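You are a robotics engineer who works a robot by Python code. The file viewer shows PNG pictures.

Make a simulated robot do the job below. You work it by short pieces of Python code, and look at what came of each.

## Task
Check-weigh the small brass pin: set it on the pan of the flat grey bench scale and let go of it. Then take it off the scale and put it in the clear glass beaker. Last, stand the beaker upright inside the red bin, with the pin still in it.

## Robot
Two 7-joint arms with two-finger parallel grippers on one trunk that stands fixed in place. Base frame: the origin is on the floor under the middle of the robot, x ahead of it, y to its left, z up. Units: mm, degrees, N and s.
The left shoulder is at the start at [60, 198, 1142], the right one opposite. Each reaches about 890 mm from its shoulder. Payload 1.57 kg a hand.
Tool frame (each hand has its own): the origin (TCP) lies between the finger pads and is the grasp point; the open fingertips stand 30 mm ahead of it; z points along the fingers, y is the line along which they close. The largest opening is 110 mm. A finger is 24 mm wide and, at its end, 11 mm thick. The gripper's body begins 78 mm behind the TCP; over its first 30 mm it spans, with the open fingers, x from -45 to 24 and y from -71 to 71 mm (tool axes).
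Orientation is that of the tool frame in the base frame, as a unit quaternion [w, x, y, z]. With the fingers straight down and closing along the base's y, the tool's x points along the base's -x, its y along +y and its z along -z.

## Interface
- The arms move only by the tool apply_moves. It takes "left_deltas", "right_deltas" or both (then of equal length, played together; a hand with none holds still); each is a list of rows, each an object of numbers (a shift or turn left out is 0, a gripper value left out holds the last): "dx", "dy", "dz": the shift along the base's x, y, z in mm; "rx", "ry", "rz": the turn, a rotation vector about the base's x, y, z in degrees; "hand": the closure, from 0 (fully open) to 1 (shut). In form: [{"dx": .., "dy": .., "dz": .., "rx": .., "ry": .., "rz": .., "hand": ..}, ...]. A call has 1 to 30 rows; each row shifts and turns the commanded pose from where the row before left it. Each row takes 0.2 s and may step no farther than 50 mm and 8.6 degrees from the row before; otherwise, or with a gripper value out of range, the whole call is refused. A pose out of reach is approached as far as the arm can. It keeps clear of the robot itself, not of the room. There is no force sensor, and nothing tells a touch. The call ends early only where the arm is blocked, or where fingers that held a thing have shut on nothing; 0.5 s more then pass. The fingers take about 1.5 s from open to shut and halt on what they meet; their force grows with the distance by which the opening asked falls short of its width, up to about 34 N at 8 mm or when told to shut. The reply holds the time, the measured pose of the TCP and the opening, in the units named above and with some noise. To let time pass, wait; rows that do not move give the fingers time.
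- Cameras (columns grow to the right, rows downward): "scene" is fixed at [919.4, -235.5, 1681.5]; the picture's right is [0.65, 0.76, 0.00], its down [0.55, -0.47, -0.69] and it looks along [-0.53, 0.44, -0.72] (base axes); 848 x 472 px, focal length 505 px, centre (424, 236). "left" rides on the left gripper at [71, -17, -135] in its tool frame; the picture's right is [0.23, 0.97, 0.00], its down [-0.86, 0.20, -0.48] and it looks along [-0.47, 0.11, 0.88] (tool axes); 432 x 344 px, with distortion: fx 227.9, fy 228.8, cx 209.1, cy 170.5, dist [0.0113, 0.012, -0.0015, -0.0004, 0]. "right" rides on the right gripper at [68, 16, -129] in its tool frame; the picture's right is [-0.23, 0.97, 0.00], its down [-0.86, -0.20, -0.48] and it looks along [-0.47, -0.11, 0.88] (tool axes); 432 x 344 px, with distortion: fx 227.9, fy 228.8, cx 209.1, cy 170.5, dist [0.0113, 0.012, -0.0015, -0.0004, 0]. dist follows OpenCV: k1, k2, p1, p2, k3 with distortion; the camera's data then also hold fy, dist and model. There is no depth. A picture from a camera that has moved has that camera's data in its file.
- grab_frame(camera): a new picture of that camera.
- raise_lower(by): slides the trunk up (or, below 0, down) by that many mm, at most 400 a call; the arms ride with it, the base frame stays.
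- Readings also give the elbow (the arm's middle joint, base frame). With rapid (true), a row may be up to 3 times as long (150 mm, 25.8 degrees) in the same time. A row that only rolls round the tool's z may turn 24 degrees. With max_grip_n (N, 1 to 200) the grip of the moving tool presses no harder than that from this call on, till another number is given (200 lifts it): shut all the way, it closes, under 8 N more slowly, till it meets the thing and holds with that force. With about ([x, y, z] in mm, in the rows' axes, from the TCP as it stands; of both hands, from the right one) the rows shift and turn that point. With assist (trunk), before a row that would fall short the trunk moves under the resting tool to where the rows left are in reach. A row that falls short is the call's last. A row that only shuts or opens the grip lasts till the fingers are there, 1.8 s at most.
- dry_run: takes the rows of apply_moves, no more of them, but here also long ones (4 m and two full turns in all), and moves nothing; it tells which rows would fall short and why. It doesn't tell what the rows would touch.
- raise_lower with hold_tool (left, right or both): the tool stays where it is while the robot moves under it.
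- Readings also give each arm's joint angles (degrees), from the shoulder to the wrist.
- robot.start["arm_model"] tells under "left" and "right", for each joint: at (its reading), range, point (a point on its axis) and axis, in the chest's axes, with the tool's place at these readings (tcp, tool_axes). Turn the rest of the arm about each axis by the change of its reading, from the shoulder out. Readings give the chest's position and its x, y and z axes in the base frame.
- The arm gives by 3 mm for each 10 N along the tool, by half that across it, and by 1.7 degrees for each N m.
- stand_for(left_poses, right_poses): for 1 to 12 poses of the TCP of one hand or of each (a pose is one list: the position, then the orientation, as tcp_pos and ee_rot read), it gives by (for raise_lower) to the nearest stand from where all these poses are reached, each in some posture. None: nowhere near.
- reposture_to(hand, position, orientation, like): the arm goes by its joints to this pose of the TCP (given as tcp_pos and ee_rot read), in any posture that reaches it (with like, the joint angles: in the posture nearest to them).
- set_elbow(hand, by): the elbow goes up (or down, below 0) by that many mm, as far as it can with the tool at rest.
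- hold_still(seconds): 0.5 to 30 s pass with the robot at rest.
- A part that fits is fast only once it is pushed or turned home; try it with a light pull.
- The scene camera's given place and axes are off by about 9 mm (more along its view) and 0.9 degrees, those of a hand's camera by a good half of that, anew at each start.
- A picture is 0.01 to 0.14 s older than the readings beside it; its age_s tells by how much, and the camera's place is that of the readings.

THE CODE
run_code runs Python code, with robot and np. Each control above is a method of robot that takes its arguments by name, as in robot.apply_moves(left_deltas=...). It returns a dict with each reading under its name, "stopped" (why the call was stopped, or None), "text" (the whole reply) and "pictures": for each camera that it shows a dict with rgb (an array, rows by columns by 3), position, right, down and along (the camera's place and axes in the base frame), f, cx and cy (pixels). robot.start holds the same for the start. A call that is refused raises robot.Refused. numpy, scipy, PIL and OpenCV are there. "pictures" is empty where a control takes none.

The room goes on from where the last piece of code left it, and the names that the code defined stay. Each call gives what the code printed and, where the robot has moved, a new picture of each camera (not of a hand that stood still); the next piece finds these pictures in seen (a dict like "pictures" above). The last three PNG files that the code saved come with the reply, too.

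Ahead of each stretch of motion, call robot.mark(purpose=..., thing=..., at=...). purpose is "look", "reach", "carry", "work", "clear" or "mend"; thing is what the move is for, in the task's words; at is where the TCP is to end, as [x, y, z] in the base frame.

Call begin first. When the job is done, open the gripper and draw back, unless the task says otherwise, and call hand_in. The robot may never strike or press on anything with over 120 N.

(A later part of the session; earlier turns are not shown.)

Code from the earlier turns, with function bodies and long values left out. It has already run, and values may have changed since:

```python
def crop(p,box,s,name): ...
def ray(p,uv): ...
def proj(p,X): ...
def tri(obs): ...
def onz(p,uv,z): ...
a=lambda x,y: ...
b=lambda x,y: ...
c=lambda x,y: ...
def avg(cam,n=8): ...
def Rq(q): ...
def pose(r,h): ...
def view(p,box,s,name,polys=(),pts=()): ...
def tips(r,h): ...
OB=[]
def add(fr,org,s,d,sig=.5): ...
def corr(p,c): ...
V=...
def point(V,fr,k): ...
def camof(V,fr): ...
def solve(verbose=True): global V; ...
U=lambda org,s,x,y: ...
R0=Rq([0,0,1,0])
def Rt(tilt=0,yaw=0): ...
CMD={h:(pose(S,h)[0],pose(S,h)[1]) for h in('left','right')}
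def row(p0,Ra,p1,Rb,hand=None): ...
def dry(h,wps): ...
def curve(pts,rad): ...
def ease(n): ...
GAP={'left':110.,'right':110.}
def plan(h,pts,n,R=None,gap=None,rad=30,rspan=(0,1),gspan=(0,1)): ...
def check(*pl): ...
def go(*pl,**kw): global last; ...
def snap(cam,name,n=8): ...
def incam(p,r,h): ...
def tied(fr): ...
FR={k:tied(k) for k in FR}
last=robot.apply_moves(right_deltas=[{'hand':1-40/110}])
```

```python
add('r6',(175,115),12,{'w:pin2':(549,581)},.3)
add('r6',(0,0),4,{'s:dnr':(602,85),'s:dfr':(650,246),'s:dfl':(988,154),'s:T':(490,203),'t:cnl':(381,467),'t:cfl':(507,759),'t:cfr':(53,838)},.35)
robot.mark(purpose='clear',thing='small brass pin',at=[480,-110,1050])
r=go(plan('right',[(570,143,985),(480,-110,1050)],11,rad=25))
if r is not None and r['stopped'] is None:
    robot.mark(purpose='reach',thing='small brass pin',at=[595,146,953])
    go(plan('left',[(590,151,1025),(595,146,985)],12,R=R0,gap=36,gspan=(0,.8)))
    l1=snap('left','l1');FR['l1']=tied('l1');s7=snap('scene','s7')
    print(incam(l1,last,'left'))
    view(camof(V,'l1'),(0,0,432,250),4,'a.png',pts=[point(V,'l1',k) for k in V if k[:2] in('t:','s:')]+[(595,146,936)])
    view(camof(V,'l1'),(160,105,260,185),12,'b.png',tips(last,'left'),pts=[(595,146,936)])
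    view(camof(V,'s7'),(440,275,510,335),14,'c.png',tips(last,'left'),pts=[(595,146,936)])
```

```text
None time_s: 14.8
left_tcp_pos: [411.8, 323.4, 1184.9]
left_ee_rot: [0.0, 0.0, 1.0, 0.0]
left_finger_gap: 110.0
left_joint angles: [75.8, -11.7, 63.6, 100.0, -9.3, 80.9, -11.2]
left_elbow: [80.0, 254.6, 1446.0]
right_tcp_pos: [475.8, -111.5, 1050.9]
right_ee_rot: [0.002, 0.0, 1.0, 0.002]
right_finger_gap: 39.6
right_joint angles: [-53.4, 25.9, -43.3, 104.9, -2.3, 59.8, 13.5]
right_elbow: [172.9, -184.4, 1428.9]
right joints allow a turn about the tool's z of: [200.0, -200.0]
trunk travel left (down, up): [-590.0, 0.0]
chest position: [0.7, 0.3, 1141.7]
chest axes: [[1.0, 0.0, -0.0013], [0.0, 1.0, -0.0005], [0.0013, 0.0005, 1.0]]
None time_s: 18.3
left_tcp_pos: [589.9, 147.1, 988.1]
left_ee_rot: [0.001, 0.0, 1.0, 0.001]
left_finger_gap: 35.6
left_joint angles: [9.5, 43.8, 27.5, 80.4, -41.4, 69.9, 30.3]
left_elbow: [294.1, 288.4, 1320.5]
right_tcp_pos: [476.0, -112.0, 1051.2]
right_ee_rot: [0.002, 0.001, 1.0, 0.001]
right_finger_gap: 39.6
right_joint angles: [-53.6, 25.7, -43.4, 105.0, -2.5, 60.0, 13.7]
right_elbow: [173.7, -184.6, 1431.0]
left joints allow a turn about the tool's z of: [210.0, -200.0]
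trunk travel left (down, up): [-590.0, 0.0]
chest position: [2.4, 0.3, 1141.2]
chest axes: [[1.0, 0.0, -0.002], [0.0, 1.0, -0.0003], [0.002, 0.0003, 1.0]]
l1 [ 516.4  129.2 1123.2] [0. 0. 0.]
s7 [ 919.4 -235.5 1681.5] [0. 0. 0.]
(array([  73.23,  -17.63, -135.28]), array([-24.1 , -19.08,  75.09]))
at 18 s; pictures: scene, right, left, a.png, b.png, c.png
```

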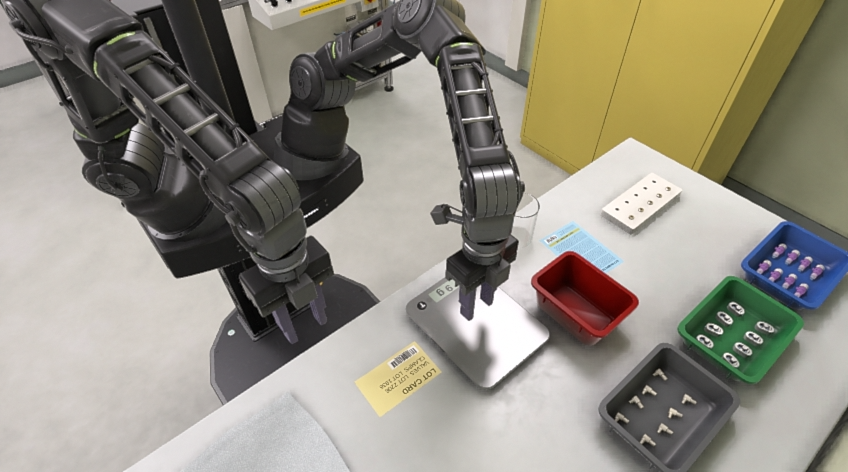

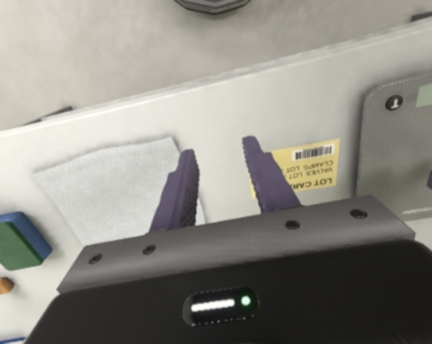

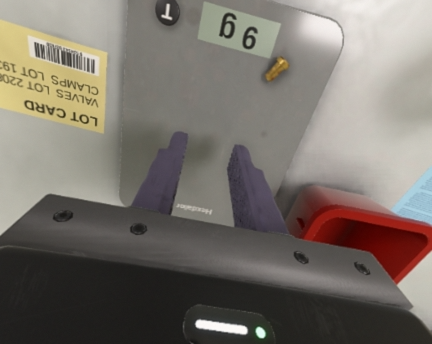

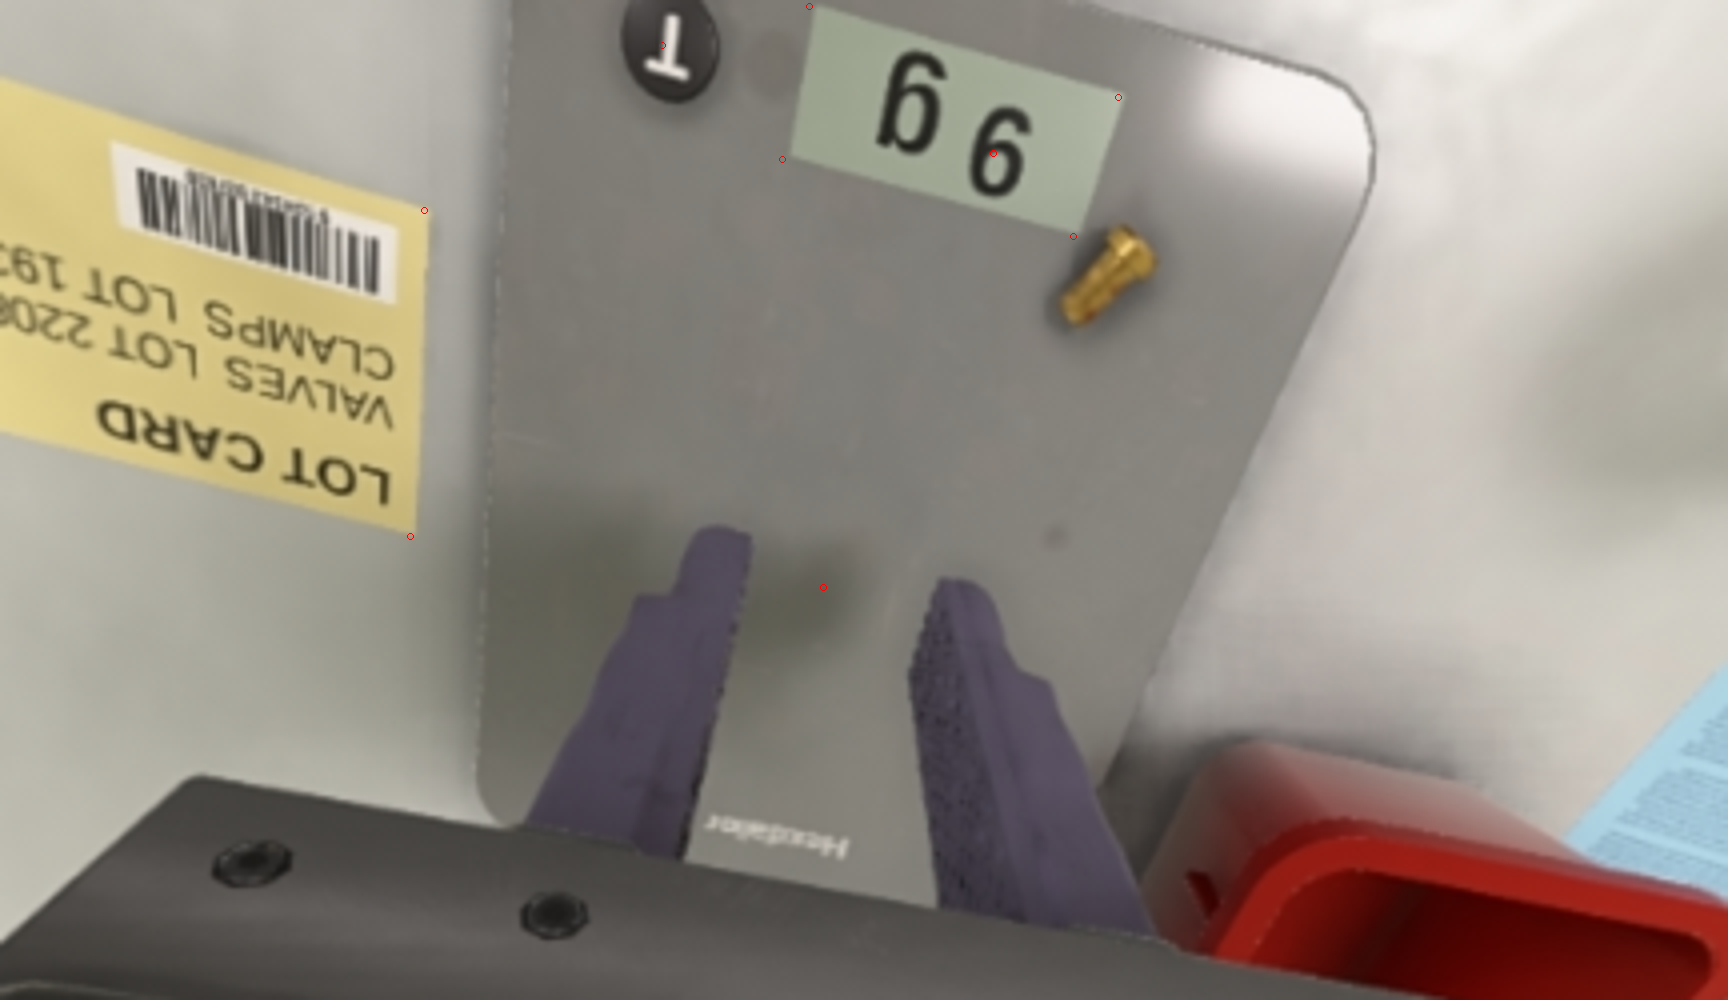

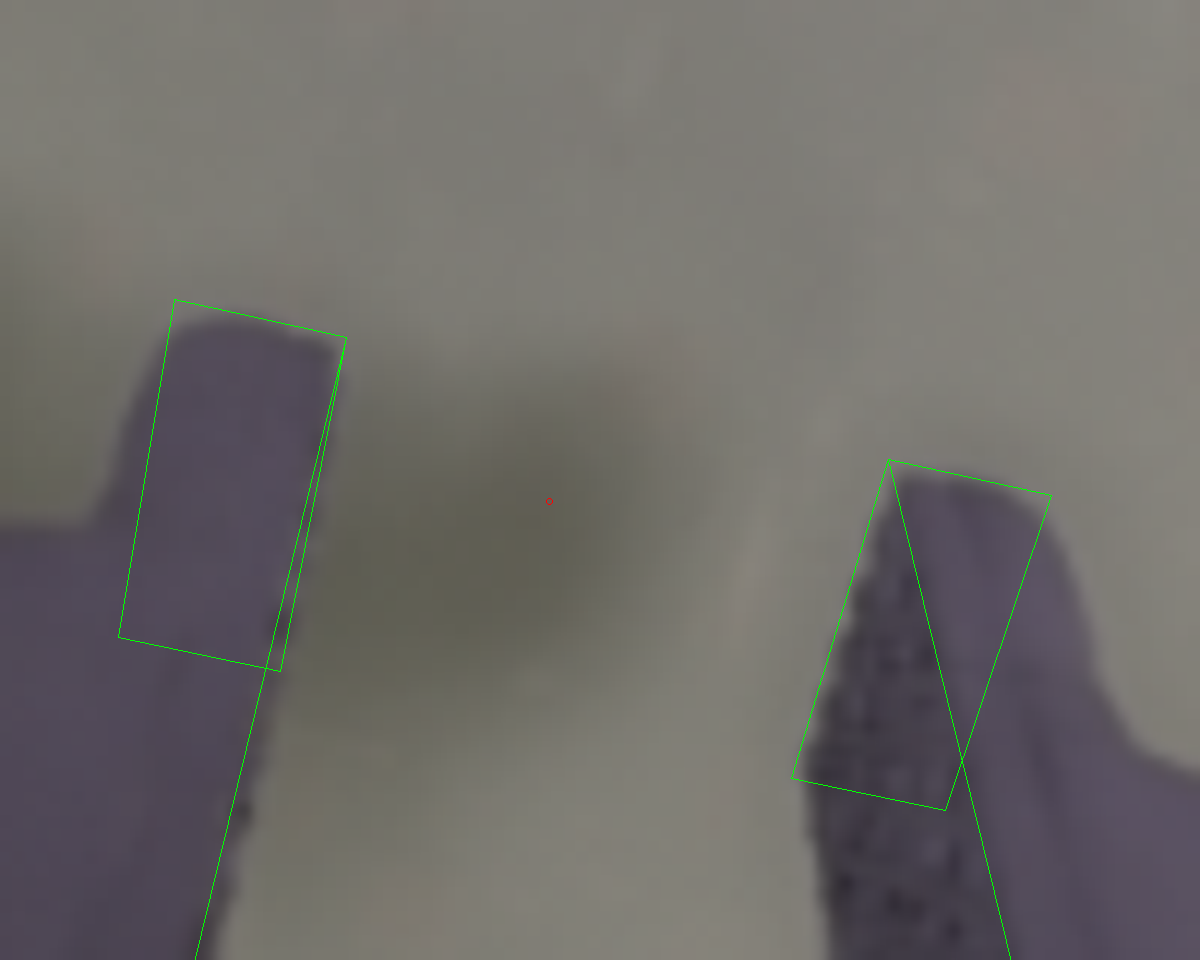

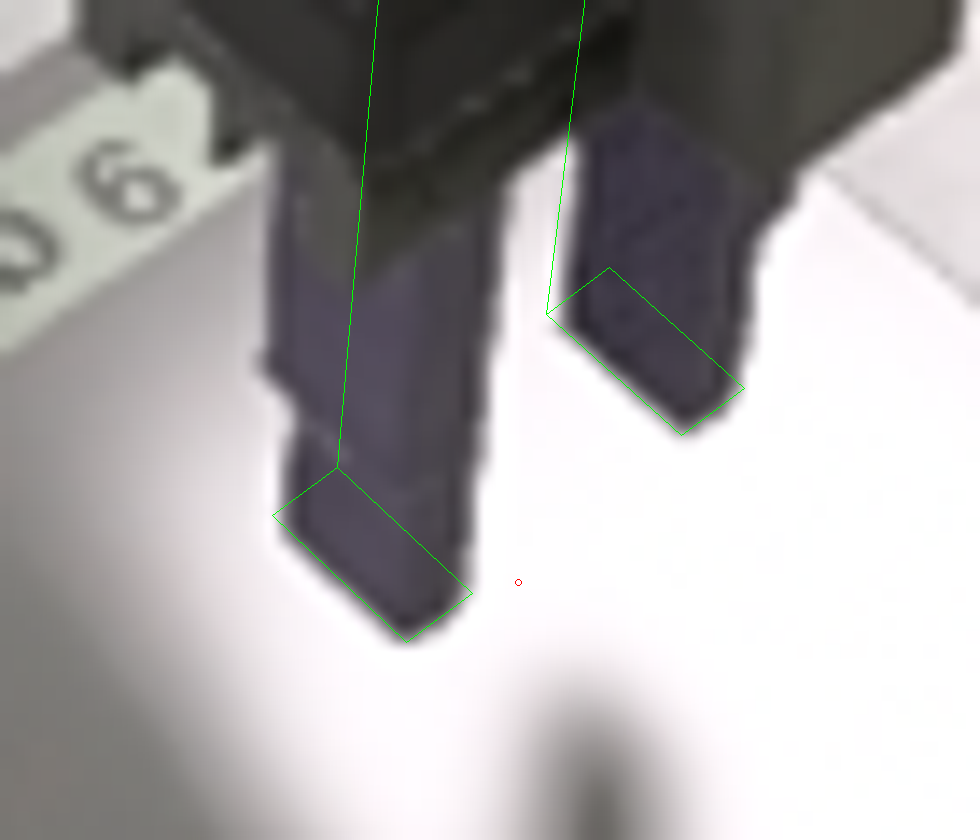

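```python
OB[:]=[o for o in OB if o[1]!='w:pin2']
add('l1',(0,0),4,{'s:dnr':(815,3),'s:dfr':(789,157),'s:dnl':(1126,94),'s:dfl':(1081,235),'s:T':(670,44),'t:cnl':(431,208),'t:cfl':(416,536)},.35)
add('l1',(160,105),12,{'fL:+-i':(340,350),'fL:++i':(895,475),'fL:-+i':(802,775)},.7)
add('s7',(440,275),14,{'fL:++i':(560,322),'fL:-+i':(683,438),'fL:-+o':(738,392),'fL:+-o':(280,528),'fL:--o':(405,645),'fL:--i':(470,595)},.7)
solve()
keep=last
last=robot.hold_still(seconds=0.5);print(last['text'])
l2=snap('left','l2');FR['l2']=tied('l2')
crop(l1,(250,45,305,95),18,'a.png');crop(l2,(250,45,305,95),18,'b.png')
```

```text
cost 37.40265920081976 110
scene [-2.12, -3.46, -1.91, -1.24, -0.52, -0.03] +- [2.37 2.86 1.13 0.19 0.15 0.08]
right [-8.22, 0.7, -16.37, 0.58, -0.28, -0.01] +- [0.3  0.45 0.7  0.12 0.08 0.08]
left [-1.4, 2.32, 1.17, -0.09, -0.14, -0.01] +- [0.41 0.49 0.72 0.12 0.1  0.09]
zt [898.4] +- [0.78]
zs [916.56] +- [0.87]
zb [915.5] +- [1.67]
screw [22.74, -86.13, 25.01, 45.52] +- [1.08 1.22 0.49 0.88]
led [24.08, 6.35, -109.91] +- [1.17 0.18 0.92]
fin [11.35, 10.52, 30.06] +- [0.19 0.41 0.4 ]
t:cnl [544.18, 45.79] +- [0.34 0.31]
t:cfl [620.82, 42.94] +- [0.38 0.32]
t:cnr [540.4, -82.27] +- [0.42 0.41]
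t:cfr [617.0, -84.58] +- [0.4  0.38]
s:T [504.08, 95.46] +- [0.34 0.31]
s:dnl [492.2, 180.75] +- [0.39 0.38]
s:dfl [516.3, 180.97] +- [0.35 0.36]
s:dnr [492.24, 120.49] +- [0.36 0.29]
s:dfr [516.53, 120.53] +- [0.33 0.29]
s:zero [506.22, 160.41] +- [0.39 0.37]
t:bnr [525.87, 395.27] +- [0.98 0.94]
t:bfl [672.96, 483.29] +- [1.07 1.1 ]
b:h5 [582.17, 718.43] +- [1.21 1.9 ]
b:h4 [582.09, 683.61] +- [1.18 1.79]
b:c [560.29, 743.65] +- [1.24 1.99]
w:spout [449.18, 362.95, 995.22] +- [0.8  0.85 1.54]
w:pin [633.26, -61.53, 917.77] +- [0.41 0.33 0.98]
  big r1 fR:++i [-1.64  0.62]
time_s: 18.8
left_tcp_pos: [590.1, 147.1, 988.2]
left_ee_rot: [0.0, 0.0, 1.0, 0.001]
left_finger_gap: 35.6
left_joint angles: [9.5, 43.8, 27.5, 80.3, -41.4, 69.9, 30.3]
left_elbow: [294.1, 288.4, 1320.5]
right_tcp_pos: [476.1, -112.0, 1051.2]
right_ee_rot: [0.002, 0.001, 1.0, 0.001]
right_finger_gap: 39.6
right_joint angles: [-53.6, 25.7, -43.4, 105.0, -2.5, 60.0, 13.7]
right_elbow: [173.7, -184.6, 1431.0]
trunk travel left (down, up): [-590.0, 0.0]
chest position: [2.5, 0.3, 1141.2]
chest axes: [[1.0, 0.0, -0.002], [0.0, 1.0, -0.0003], [0.002, 0.0003, 1.0]]
l2 [ 516.7  129.1 1123.4] [0. 0. 0.]
at 19 s; pictures: scene, a.png, b.png
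```

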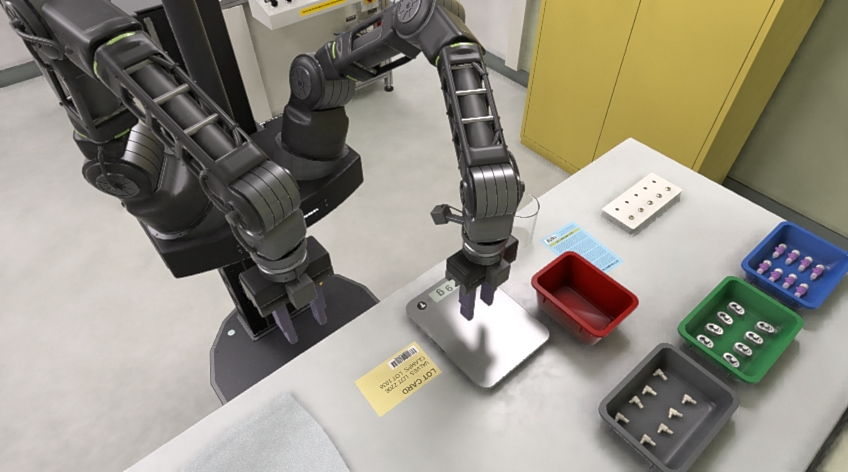

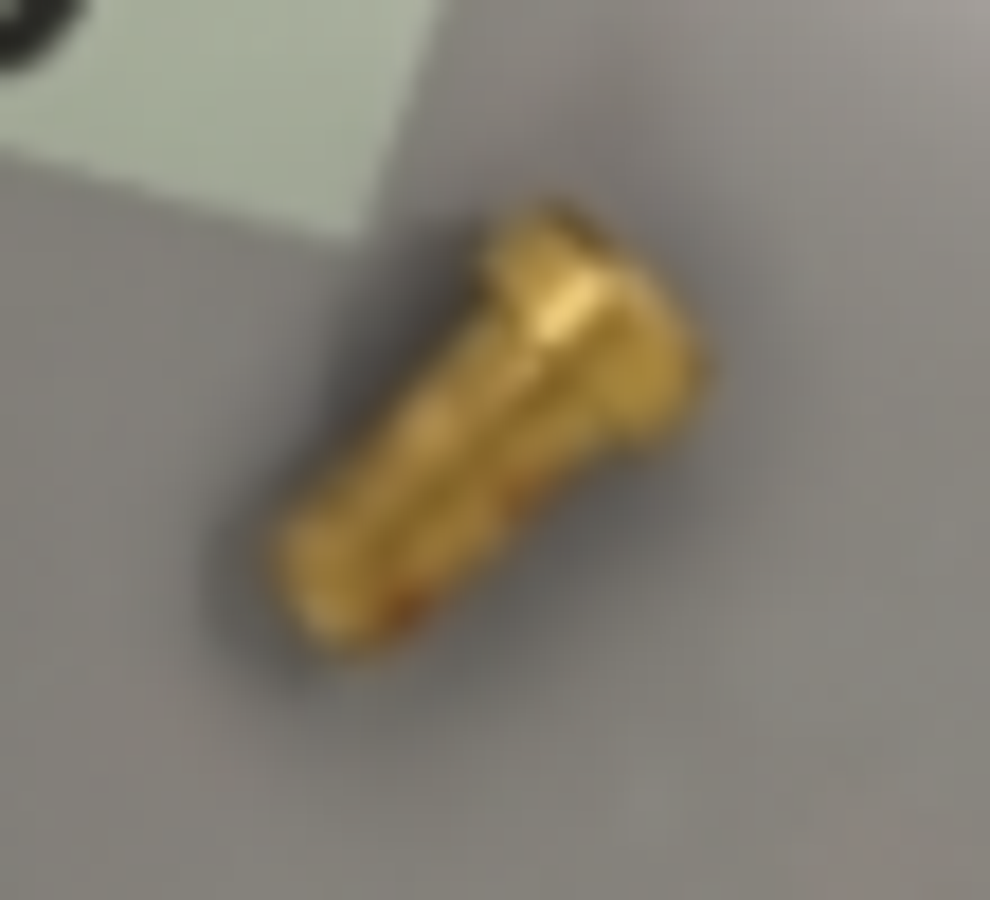

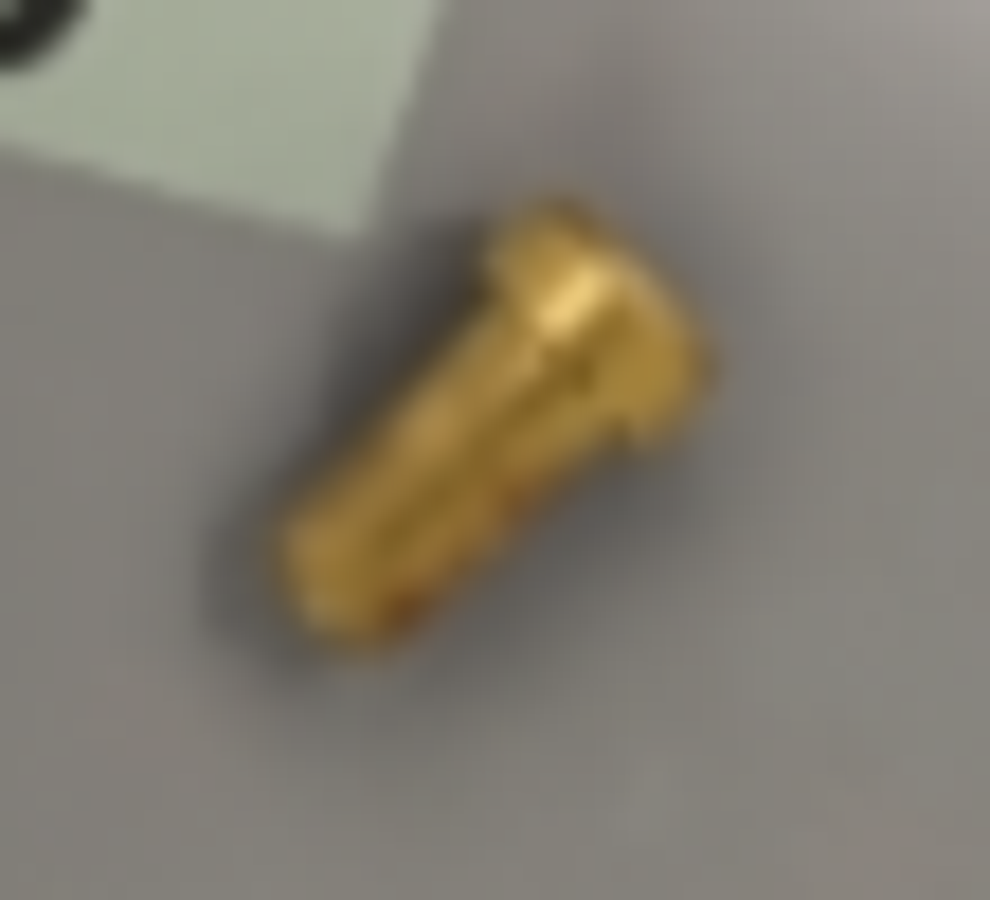

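```python
c1=camof(V,'l1')
Hd=onz(c1,U((250,45),18,630,278),922.3);St=onz(c1,U((250,45),18,315,615),920.3)
ax=St-Hd;print(Hd,St,np.linalg.norm(ax));yaw=np.degrees(np.arctan2(ax[1],ax[0]));print(yaw)
G=Hd+ax*0.33
off=CMD['left'][0]-np.array(last['left_tcp_pos']);print(G,off)
robot.mark(purpose='reach',thing='small brass pin',at=[float(G[0]),float(G[1]),948.5])
go(plan('left',[np.r_[G[:2],978]+off,np.r_[G[:2],966]+off],8,R=Rt(0,yaw),rad=12,rspan=(0,.9)))
l3=snap('left','l3');FR['l3']=tied('l3');s8=snap('scene','s8')
view(camof(V,'l3'),(160,105,260,185),12,'b.png',tips(last,'left'),pts=[Hd,St,G])
view(camof(V,'s8'),(430,255,500,315),14,'c.png',tips(last,'left'),pts=[Hd,St])
```

```text
[514.88 191.38 922.3 ] [531.04 183.24 920.3 ] 18.204453047260373
-26.726467870104088
[520.21 188.69 921.64] [ 4.9 -1.1 -3.2]
None time_s: 20.8
left_tcp_pos: [522.8, 188.5, 965.6]
left_ee_rot: [0.003, 0.233, 0.973, 0.0]
left_finger_gap: 35.6
left_joint angles: [20.8, 33.0, 31.4, 101.2, -43.2, 60.3, 5.3]
left_elbow: [245.8, 329.8, 1352.8]
right_tcp_pos: [476.1, -111.9, 1051.2]
right_ee_rot: [0.002, 0.001, 1.0, 0.001]
right_finger_gap: 39.6
right_joint angles: [-53.5, 25.7, -43.4, 104.9, -2.5, 60.0, 13.7]
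right_elbow: [175.0, -184.9, 1430.4]
left joints allow a turn about the tool's z of: [190.0, -240.0]
trunk travel left (down, up): [-590.0, 0.0]
chest position: [2.2, 0.5, 1141.2]
chest axes: [[1.0, 0.0, -0.0018], [0.0, 1.0, -0.0004], [0.0018, 0.0004, 1.0]]
l3 [ 450.4  206.6 1099.3] [0. 0. 0.]
s8 [ 919.4 -235.5 1681.5] [0. 0. 0.]
at 21 s; pictures: scene, left, b.png, c.png
```

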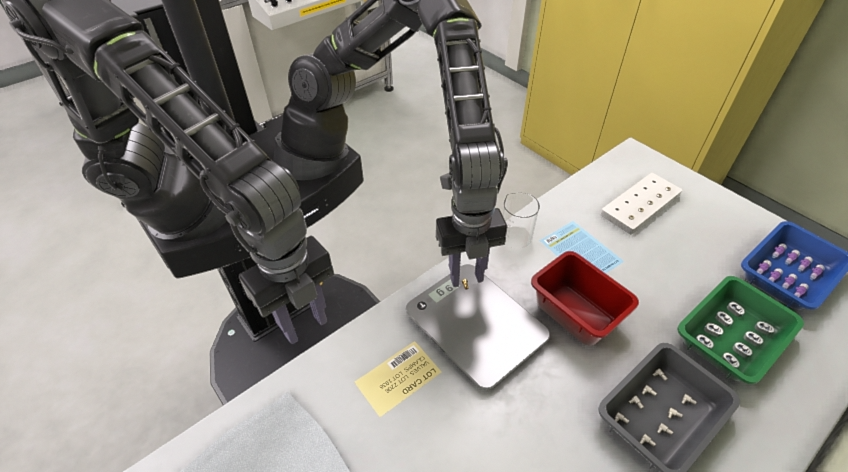

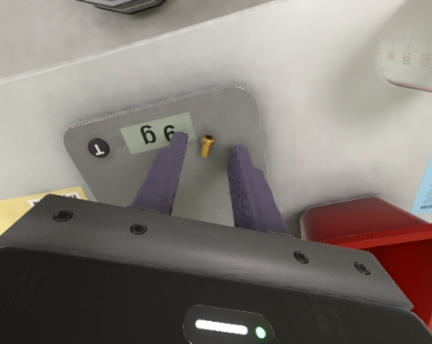

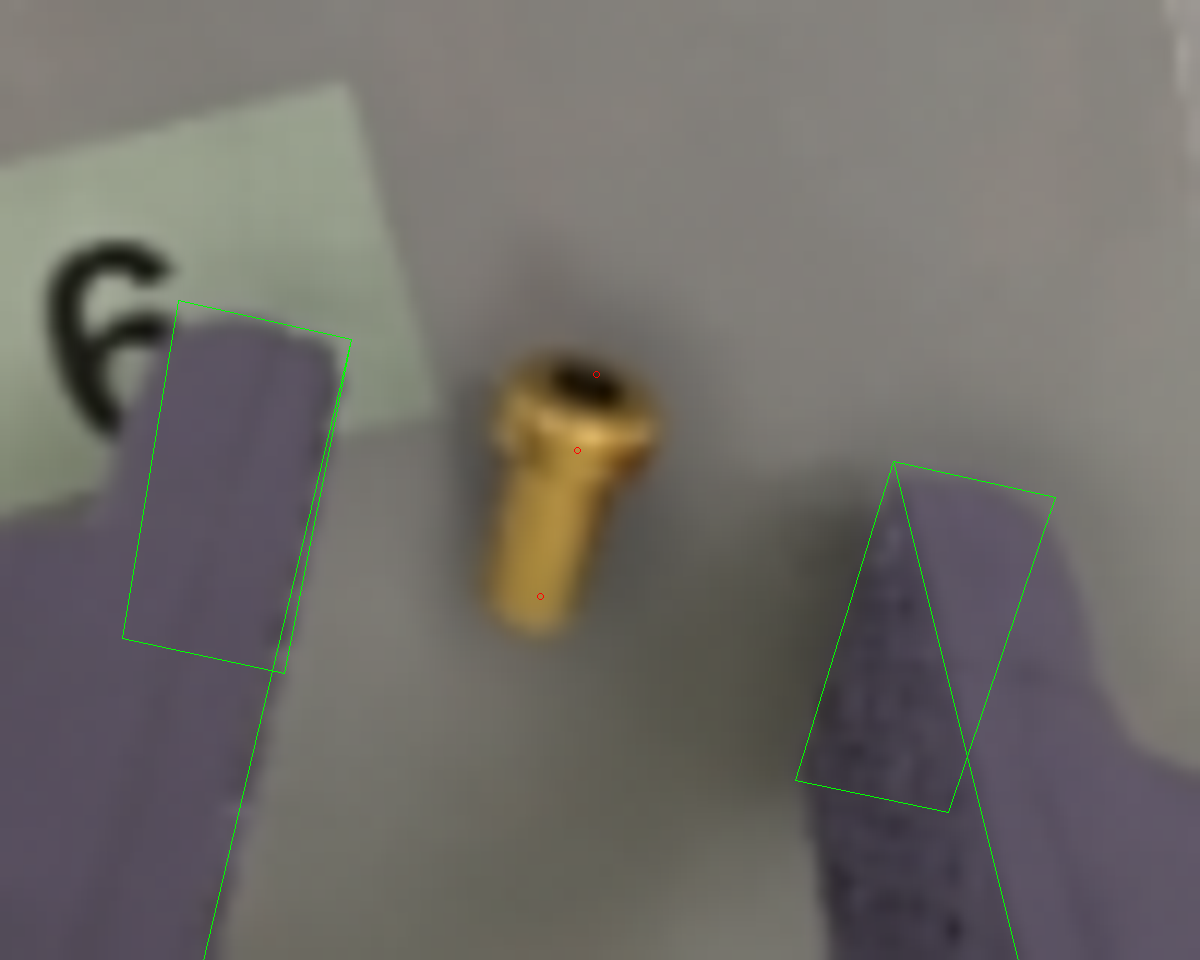

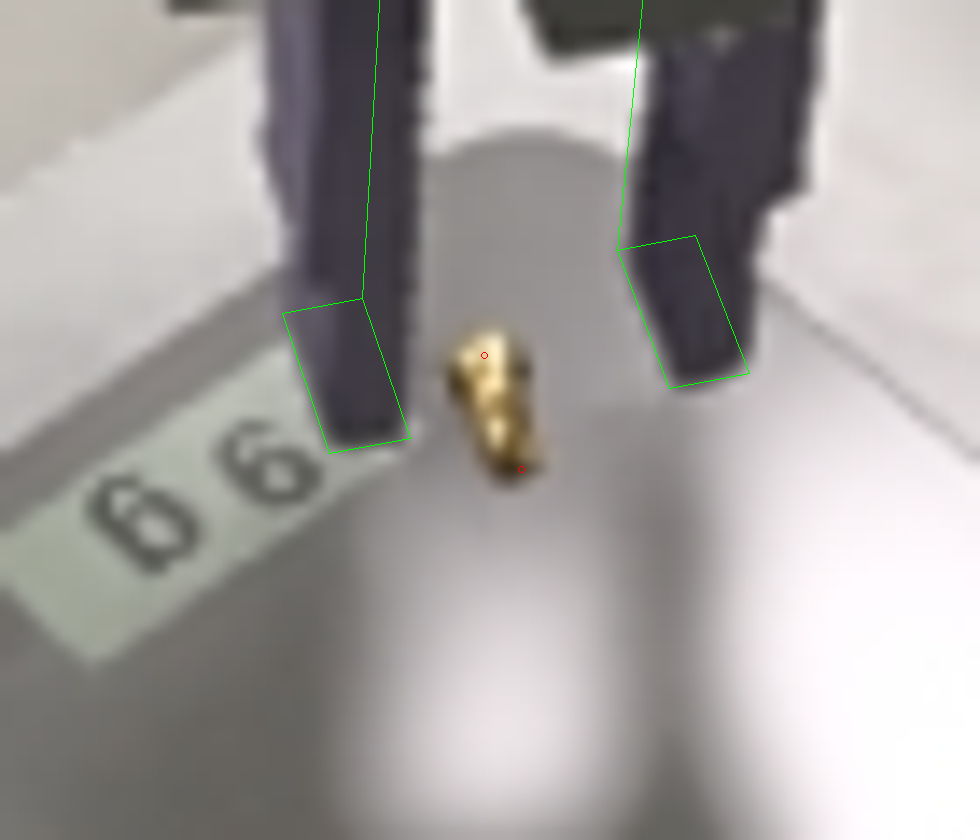

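```python
off=CMD['left'][0]-np.array(last['left_tcp_pos'])
tg=np.array([519.8,188.7,948.6])
robot.mark(purpose='reach',thing='small brass pin',at=tg.tolist())
go(plan('left',[tg+off],4))
l4=snap('left','l4');FR['l4']=tied('l4');s9=snap('scene','s9')
view(camof(V,'l4'),(110,95,270,195),9,'b.png',tips(last,'left'),pts=[Hd,St,G]+[point(V,'l4',k) for k in V if k[:2]=='s:'])
view(camof(V,'s9'),(430,255,500,315),14,'c.png',tips(last,'left'),pts=[Hd,St])
```

```text
None time_s: 21.9
left_tcp_pos: [519.0, 188.8, 948.1]
left_ee_rot: [0.002, 0.233, 0.973, 0.001]
left_finger_gap: 35.6
left_joint angles: [20.8, 34.2, 30.3, 102.3, -44.4, 58.1, 6.2]
left_elbow: [251.4, 328.9, 1344.5]
right_tcp_pos: [475.9, -111.9, 1051.3]
right_ee_rot: [0.002, 0.001, 1.0, 0.001]
right_finger_gap: 39.6
right_joint angles: [-53.5, 25.7, -43.4, 104.9, -2.5, 60.0, 13.7]
right_elbow: [172.1, -185.4, 1429.7]
left joints allow a turn about the tool's z of: [190.0, -240.0]
trunk travel left (down, up): [-590.0, 0.0]
chest position: [2.1, 0.4, 1141.2]
chest axes: [[1.0, 0.0, -0.0016], [0.0, 1.0, -0.0004], [0.0016, 0.0004, 1.0]]
l4 [ 447.9  206.4 1082.6] [0. 0. 0.]
s9 [ 919.4 -235.5 1681.5] [0. 0. 0.]
at 22 s; pictures: scene, left, b.png, c.png
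```

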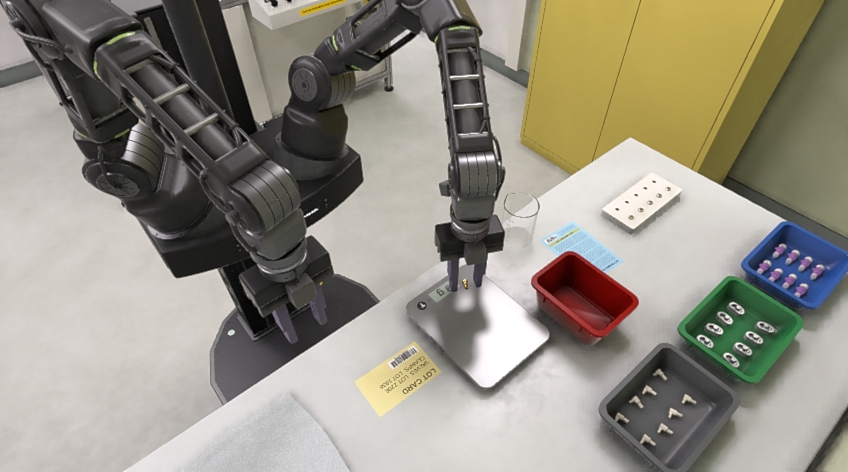

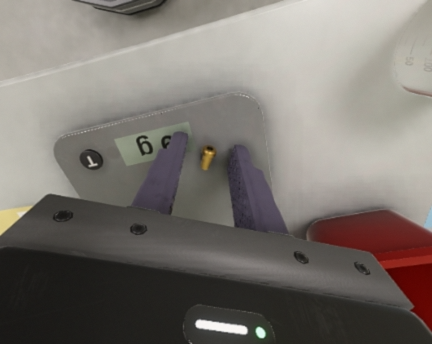

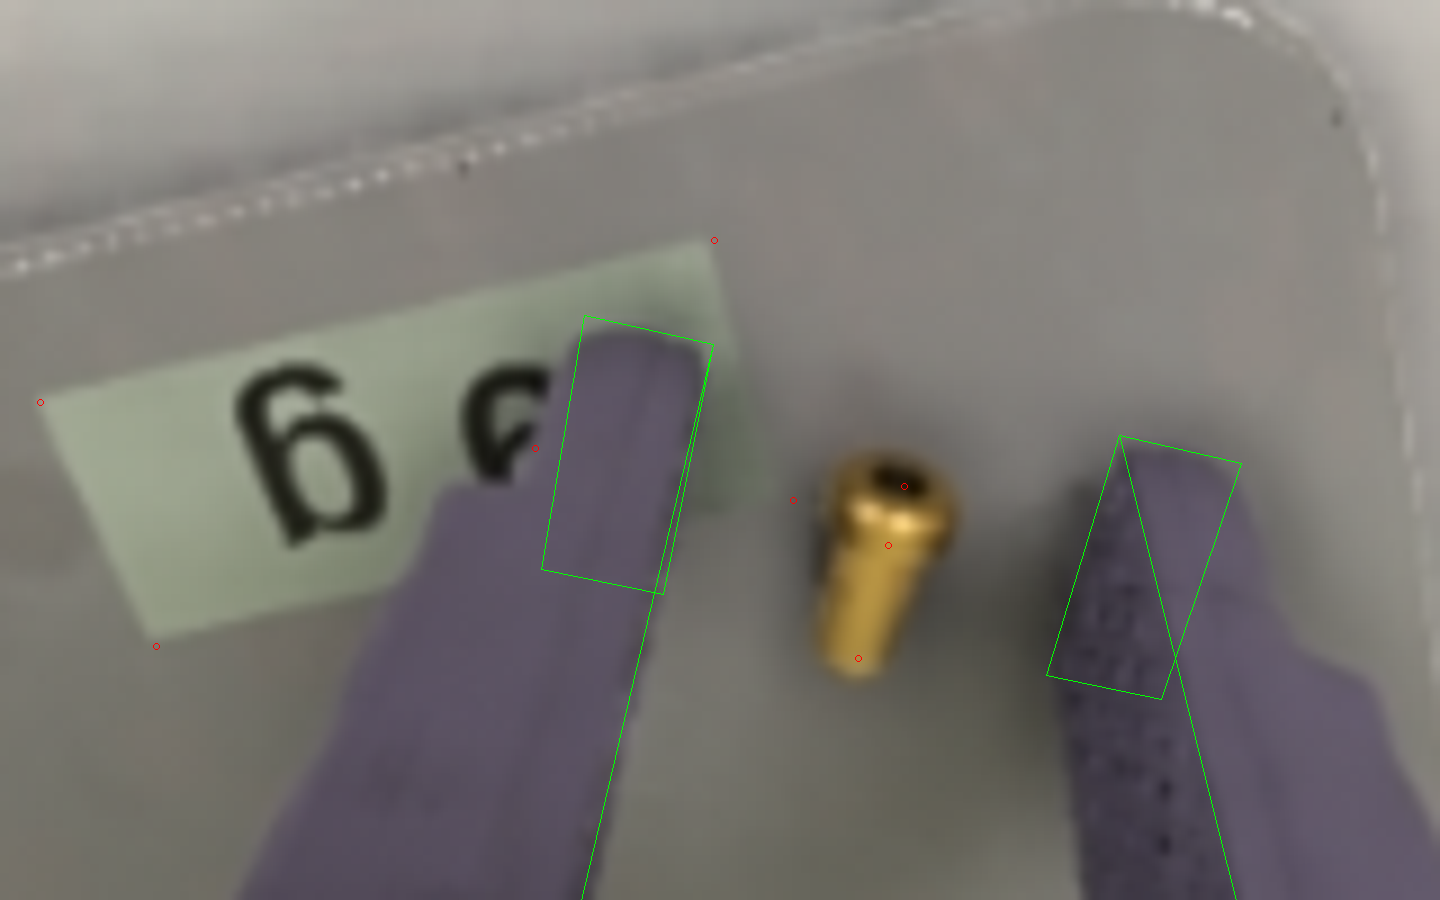

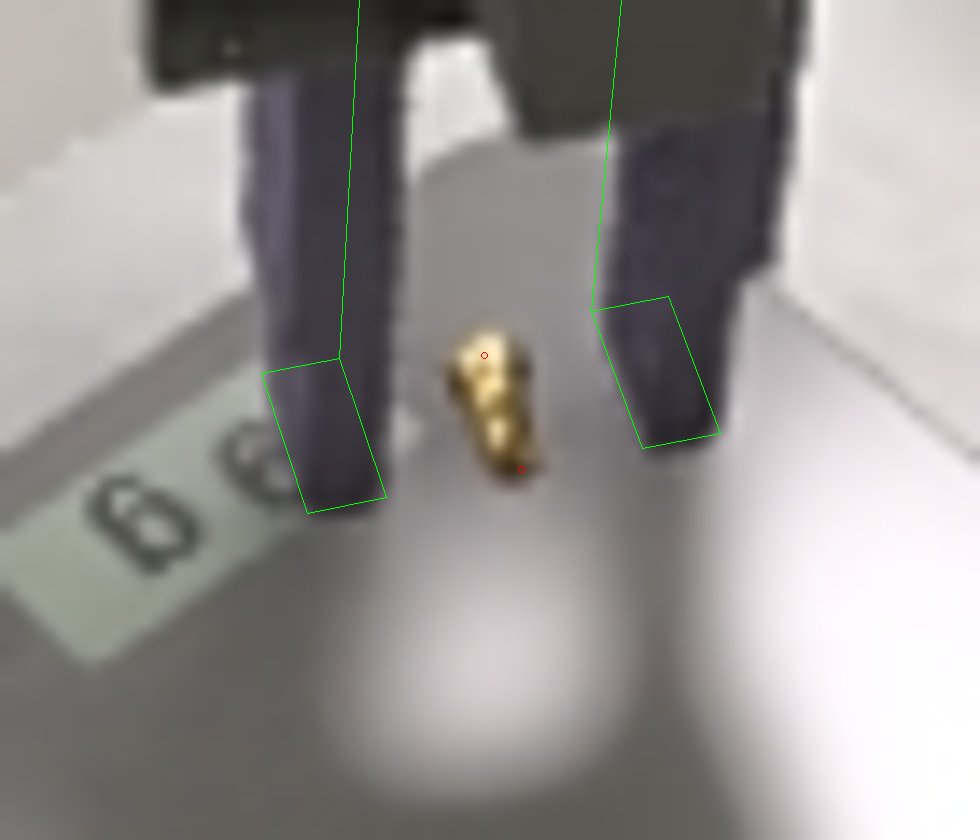

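```python
robot.mark(purpose='reach',thing='small brass pin',at=tg.tolist())
last=robot.apply_moves(left_deltas=[{'hand':1}],max_grip_n=7.5);print(last['stopped'],last['text']);GAP['left']=0
l5=snap('left','l5');FR['l5']=tied('l5')
view(camof(V,'l5'),(160,105,260,185),12,'a.png',pts=[Hd,St,G])
add('l4',(110,95),9,{'s:dnl':(705,235),'s:dnr':(35,398),'s:dfr':(152,645)},.35)
solve(False)
from scipy.ndimage import map_coordinates
def circ(c,r,z,n=90,a0=0,a1=360):
    t=np.radians(np.linspace(a0,a1,n));return np.c_[c[0]+r*np.cos(t),c[1]+r*np.sin(t),np.full(n,z)]
from scipy.optimize import minimize
def dark(x):
    s=0
    for fr,(a0,a1) in(('s0',(-140,60)),('l0',(-140,140))):
        c=camof(V,fr);uv=proj(c,circ(x[:2],x[2],x[3],120,a0,a1));g=c['rgb'].astype(float).mean(2)
        s+=map_coordinates(g,[uv[:,1],uv[:,0]],order=1).mean()
    return s
best=min((minimize(dark,[486+dx,365,34.5,992+dz],method='Nelder-Mead',options={'initial_simplex':np.array([486+dx,365,34.5,992+dz])+np.r_[np.zeros((1,4)),np.eye(4)*1.5]}) for dx in(-1,1) for dz in(-2,2)),key=lambda o:o.fun)
BK=best.x;print(BK,best.fun,V['zt'])
pl=[circ(BK,BK[2],BK[3]),circ(BK,BK[2]-1,V['zt'][0])]
view(camof(V,'s0'),(485,180,565,265),12,'b.png',pl);view(camof(V,'l0'),(185,110,265,190),12,'c.png',pl)
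```

```text
None time_s: 24.8
left_tcp_pos: [519.0, 189.2, 948.3]
left_ee_rot: [-0.001, 0.231, 0.973, 0.0]
left_finger_gap: 10.3
left_joint angles: [20.6, 34.3, 30.2, 102.1, -44.3, 58.6, 6.1]
left_elbow: [253.8, 329.5, 1345.2]
right_tcp_pos: [476.0, -111.9, 1051.2]
right_ee_rot: [0.002, 0.001, 1.0, 0.001]
right_finger_gap: 39.6
right_joint angles: [-53.5, 25.7, -43.4, 104.9, -2.5, 60.0, 13.7]
right_elbow: [174.0, -184.2, 1428.2]
left joints allow a turn about the tool's z of: [190.0, -240.0]
trunk travel left (down, up): [-590.0, 0.0]
chest position: [2.3, 0.5, 1141.2]
chest axes: [[1.0, 0.0, -0.0018], [0.0, 1.0, -0.0004], [0.0018, 0.0004, 1.0]]
l5 [ 447.2  206.5 1083.6] [0. 0. 0.]
cost 38.79147386393396 113
  big r1 fR:++i [-1.6   0.64]
[487.65 364.92  34.04 991.86] 261.40700958712296 [898.43]
at 25 s; pictures: scene, left, a.png, b.png, c.png
```

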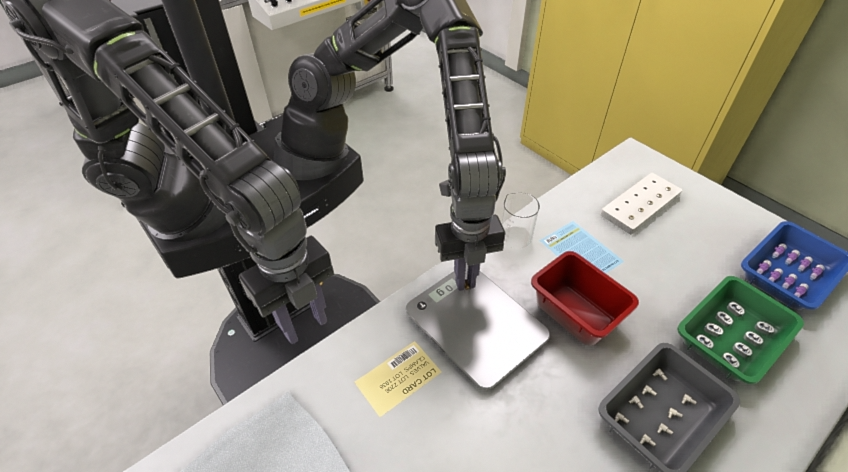

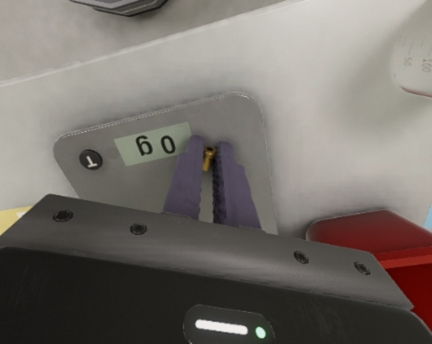

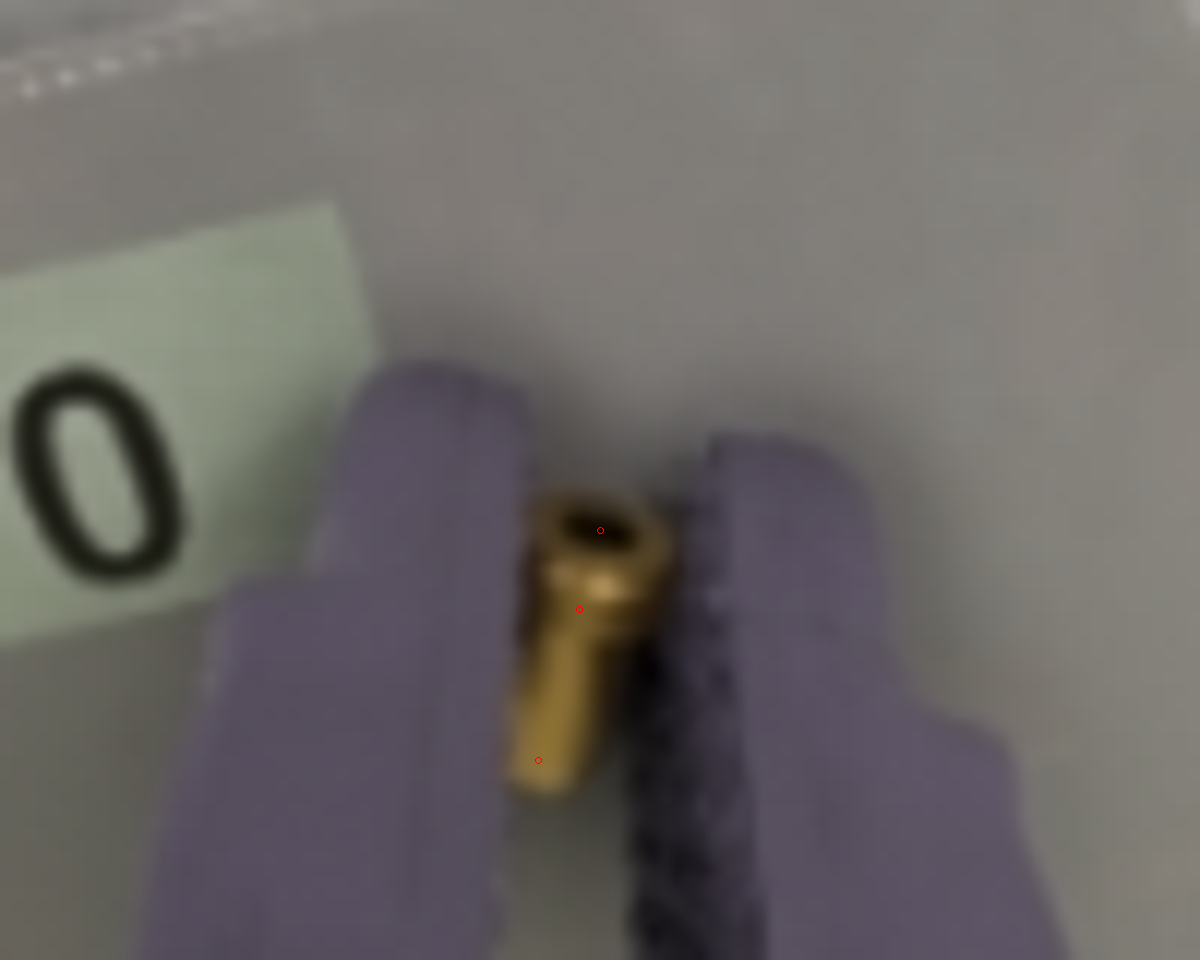

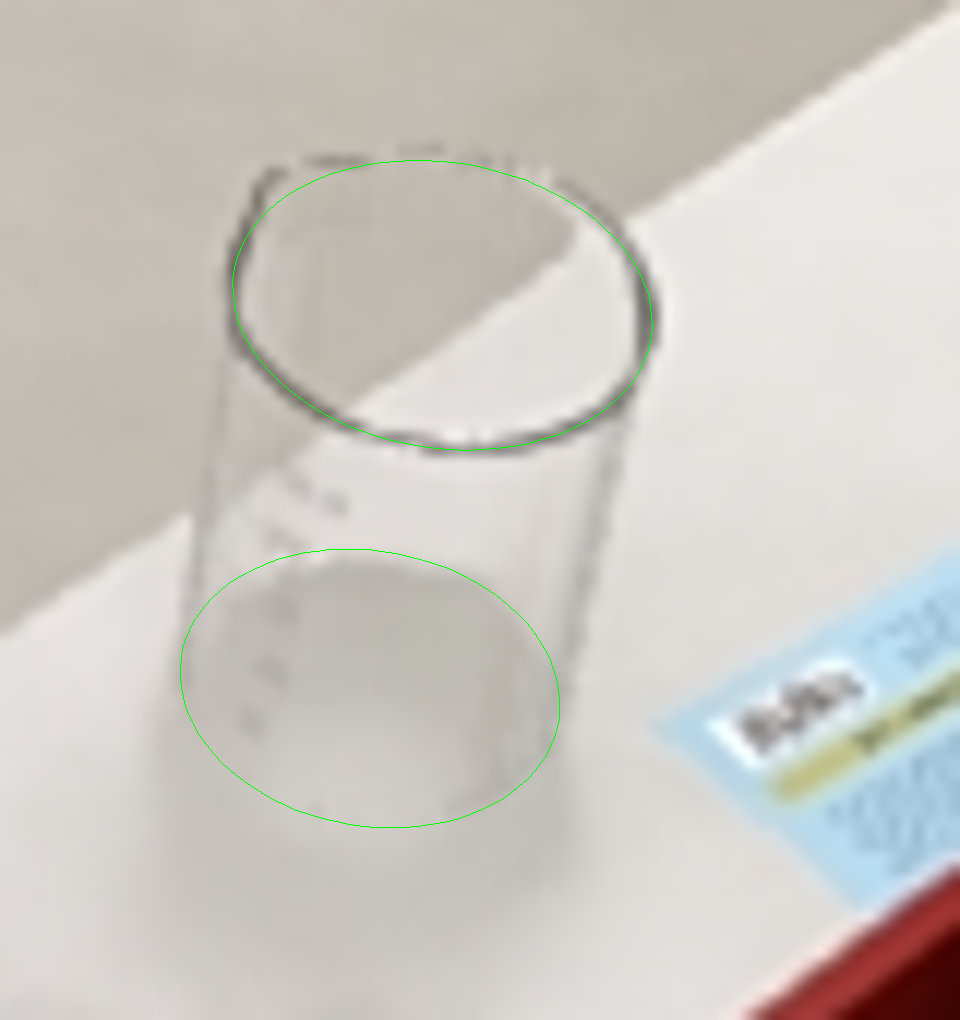

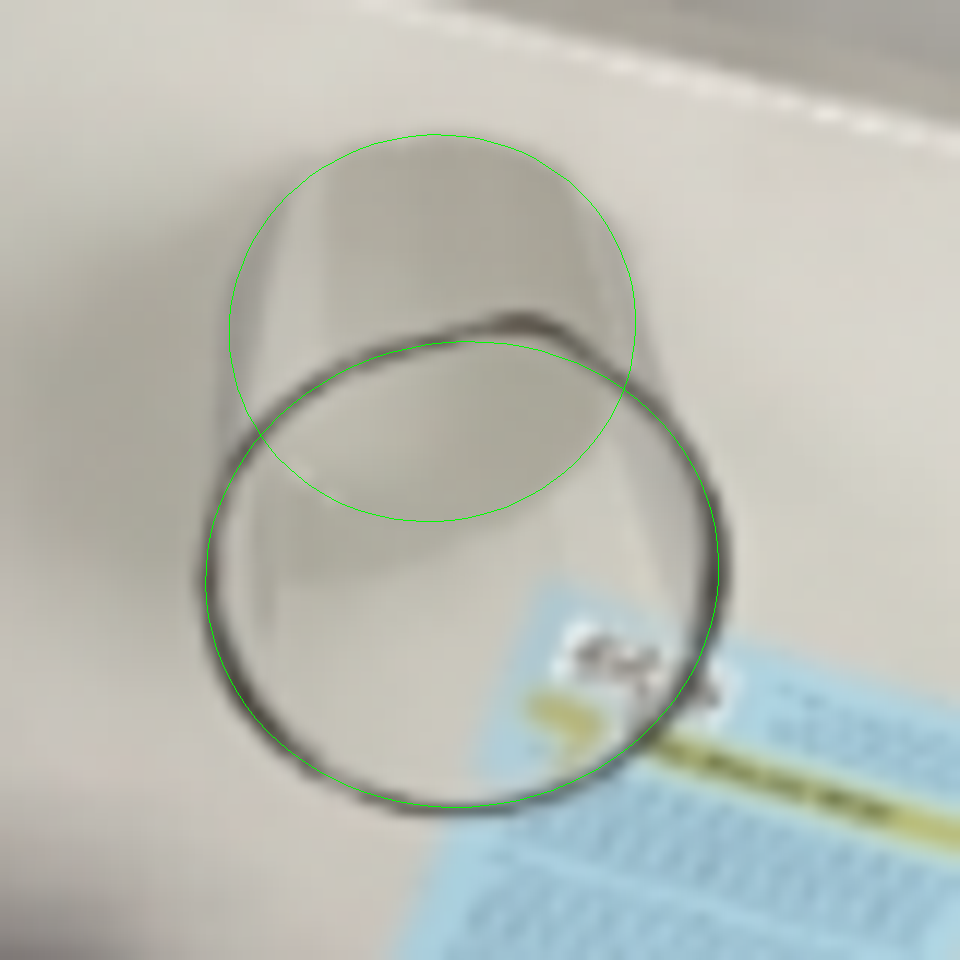

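```python
off=CMD['left'][0]-np.array(last['left_tcp_pos']);print(off)
p0=CMD['left'][0]
robot.mark(purpose='carry',thing='small brass pin',at=[487.6,364.9,934])
pl_=plan('left',[p0+[0,0,60],np.array([492,330,1050])+off,np.array([487.6,364.9,1046])+off,np.array([487.6,364.9,1033])+off],14,R=R0,rad=[40,30,10],rspan=(.1,.9))
print(pl_['path']-off)
go(pl_)
l6=snap('left','l6');FR['l6']=tied('l6');s10=snap('scene','s10')
view(camof(V,'l6'),(110,60,310,240),6,'a.png',pl+tips(last,'left'))
view(camof(V,'s10'),(475,130,575,265),9,'b.png',pl+tips(last,'left'))
view(camof(V,'l6'),(0,0,432,270),4,'c.png',pts=[point(V,'l6',k) for k in V if k[:2] in('t:','s:')])
```

```text
[ 3.11 -1.41 -2.5 ]
[[ 519.    189.2   953.79]
 [ 519.    189.2   967.14]
 [ 518.45  192.05  988.04]
 [ 516.39  202.82 1005.92]
 [ 513.04  220.3  1017.15]
 [ 509.22  240.19 1023.4 ]
 [ 505.39  260.17 1029.32]
 [ 501.56  280.16 1035.24]
 [ 497.72  300.15 1041.16]
 [ 493.99  320.37 1046.25]
 [ 490.65  341.15 1048.38]
 [ 488.38  358.72 1046.27]
 [ 487.61  364.82 1037.63]
 [ 487.6   364.9  1033.  ]]
None time_s: 28.0
left_tcp_pos: [488.8, 363.1, 1031.6]
left_ee_rot: [-0.001, 0.002, 1.0, 0.003]
left_finger_gap: 10.3
left_joint angles: [36.0, 17.5, 26.2, 98.0, -30.7, 65.3, 1.6]
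left_elbow: [168.2, 349.4, 1387.3]
right_tcp_pos: [476.0, -111.5, 1051.3]
right_ee_rot: [0.002, 0.001, 1.0, 0.001]
right_finger_gap: 39.6
right_joint angles: [-53.5, 25.8, -43.4, 104.9, -2.4, 60.0, 13.6]
right_elbow: [172.7, -187.2, 1430.2]
left joints allow a turn about the tool's z of: [190.0, -180.0]
trunk travel left (down, up): [-590.0, 0.0]
chest position: [2.0, 0.8, 1141.4]
chest axes: [[1.0, 0.0, -0.0016], [0.0, 1.0, -0.0007], [0.0016, 0.0007, 1.0]]
l6 [ 417.2  346.8 1165.2] [0. 0. 0.]
s10 [ 919.4 -235.5 1681.5] [0. 0. 0.]
at 28 s; pictures: scene, left, a.png, b.png, c.png
```

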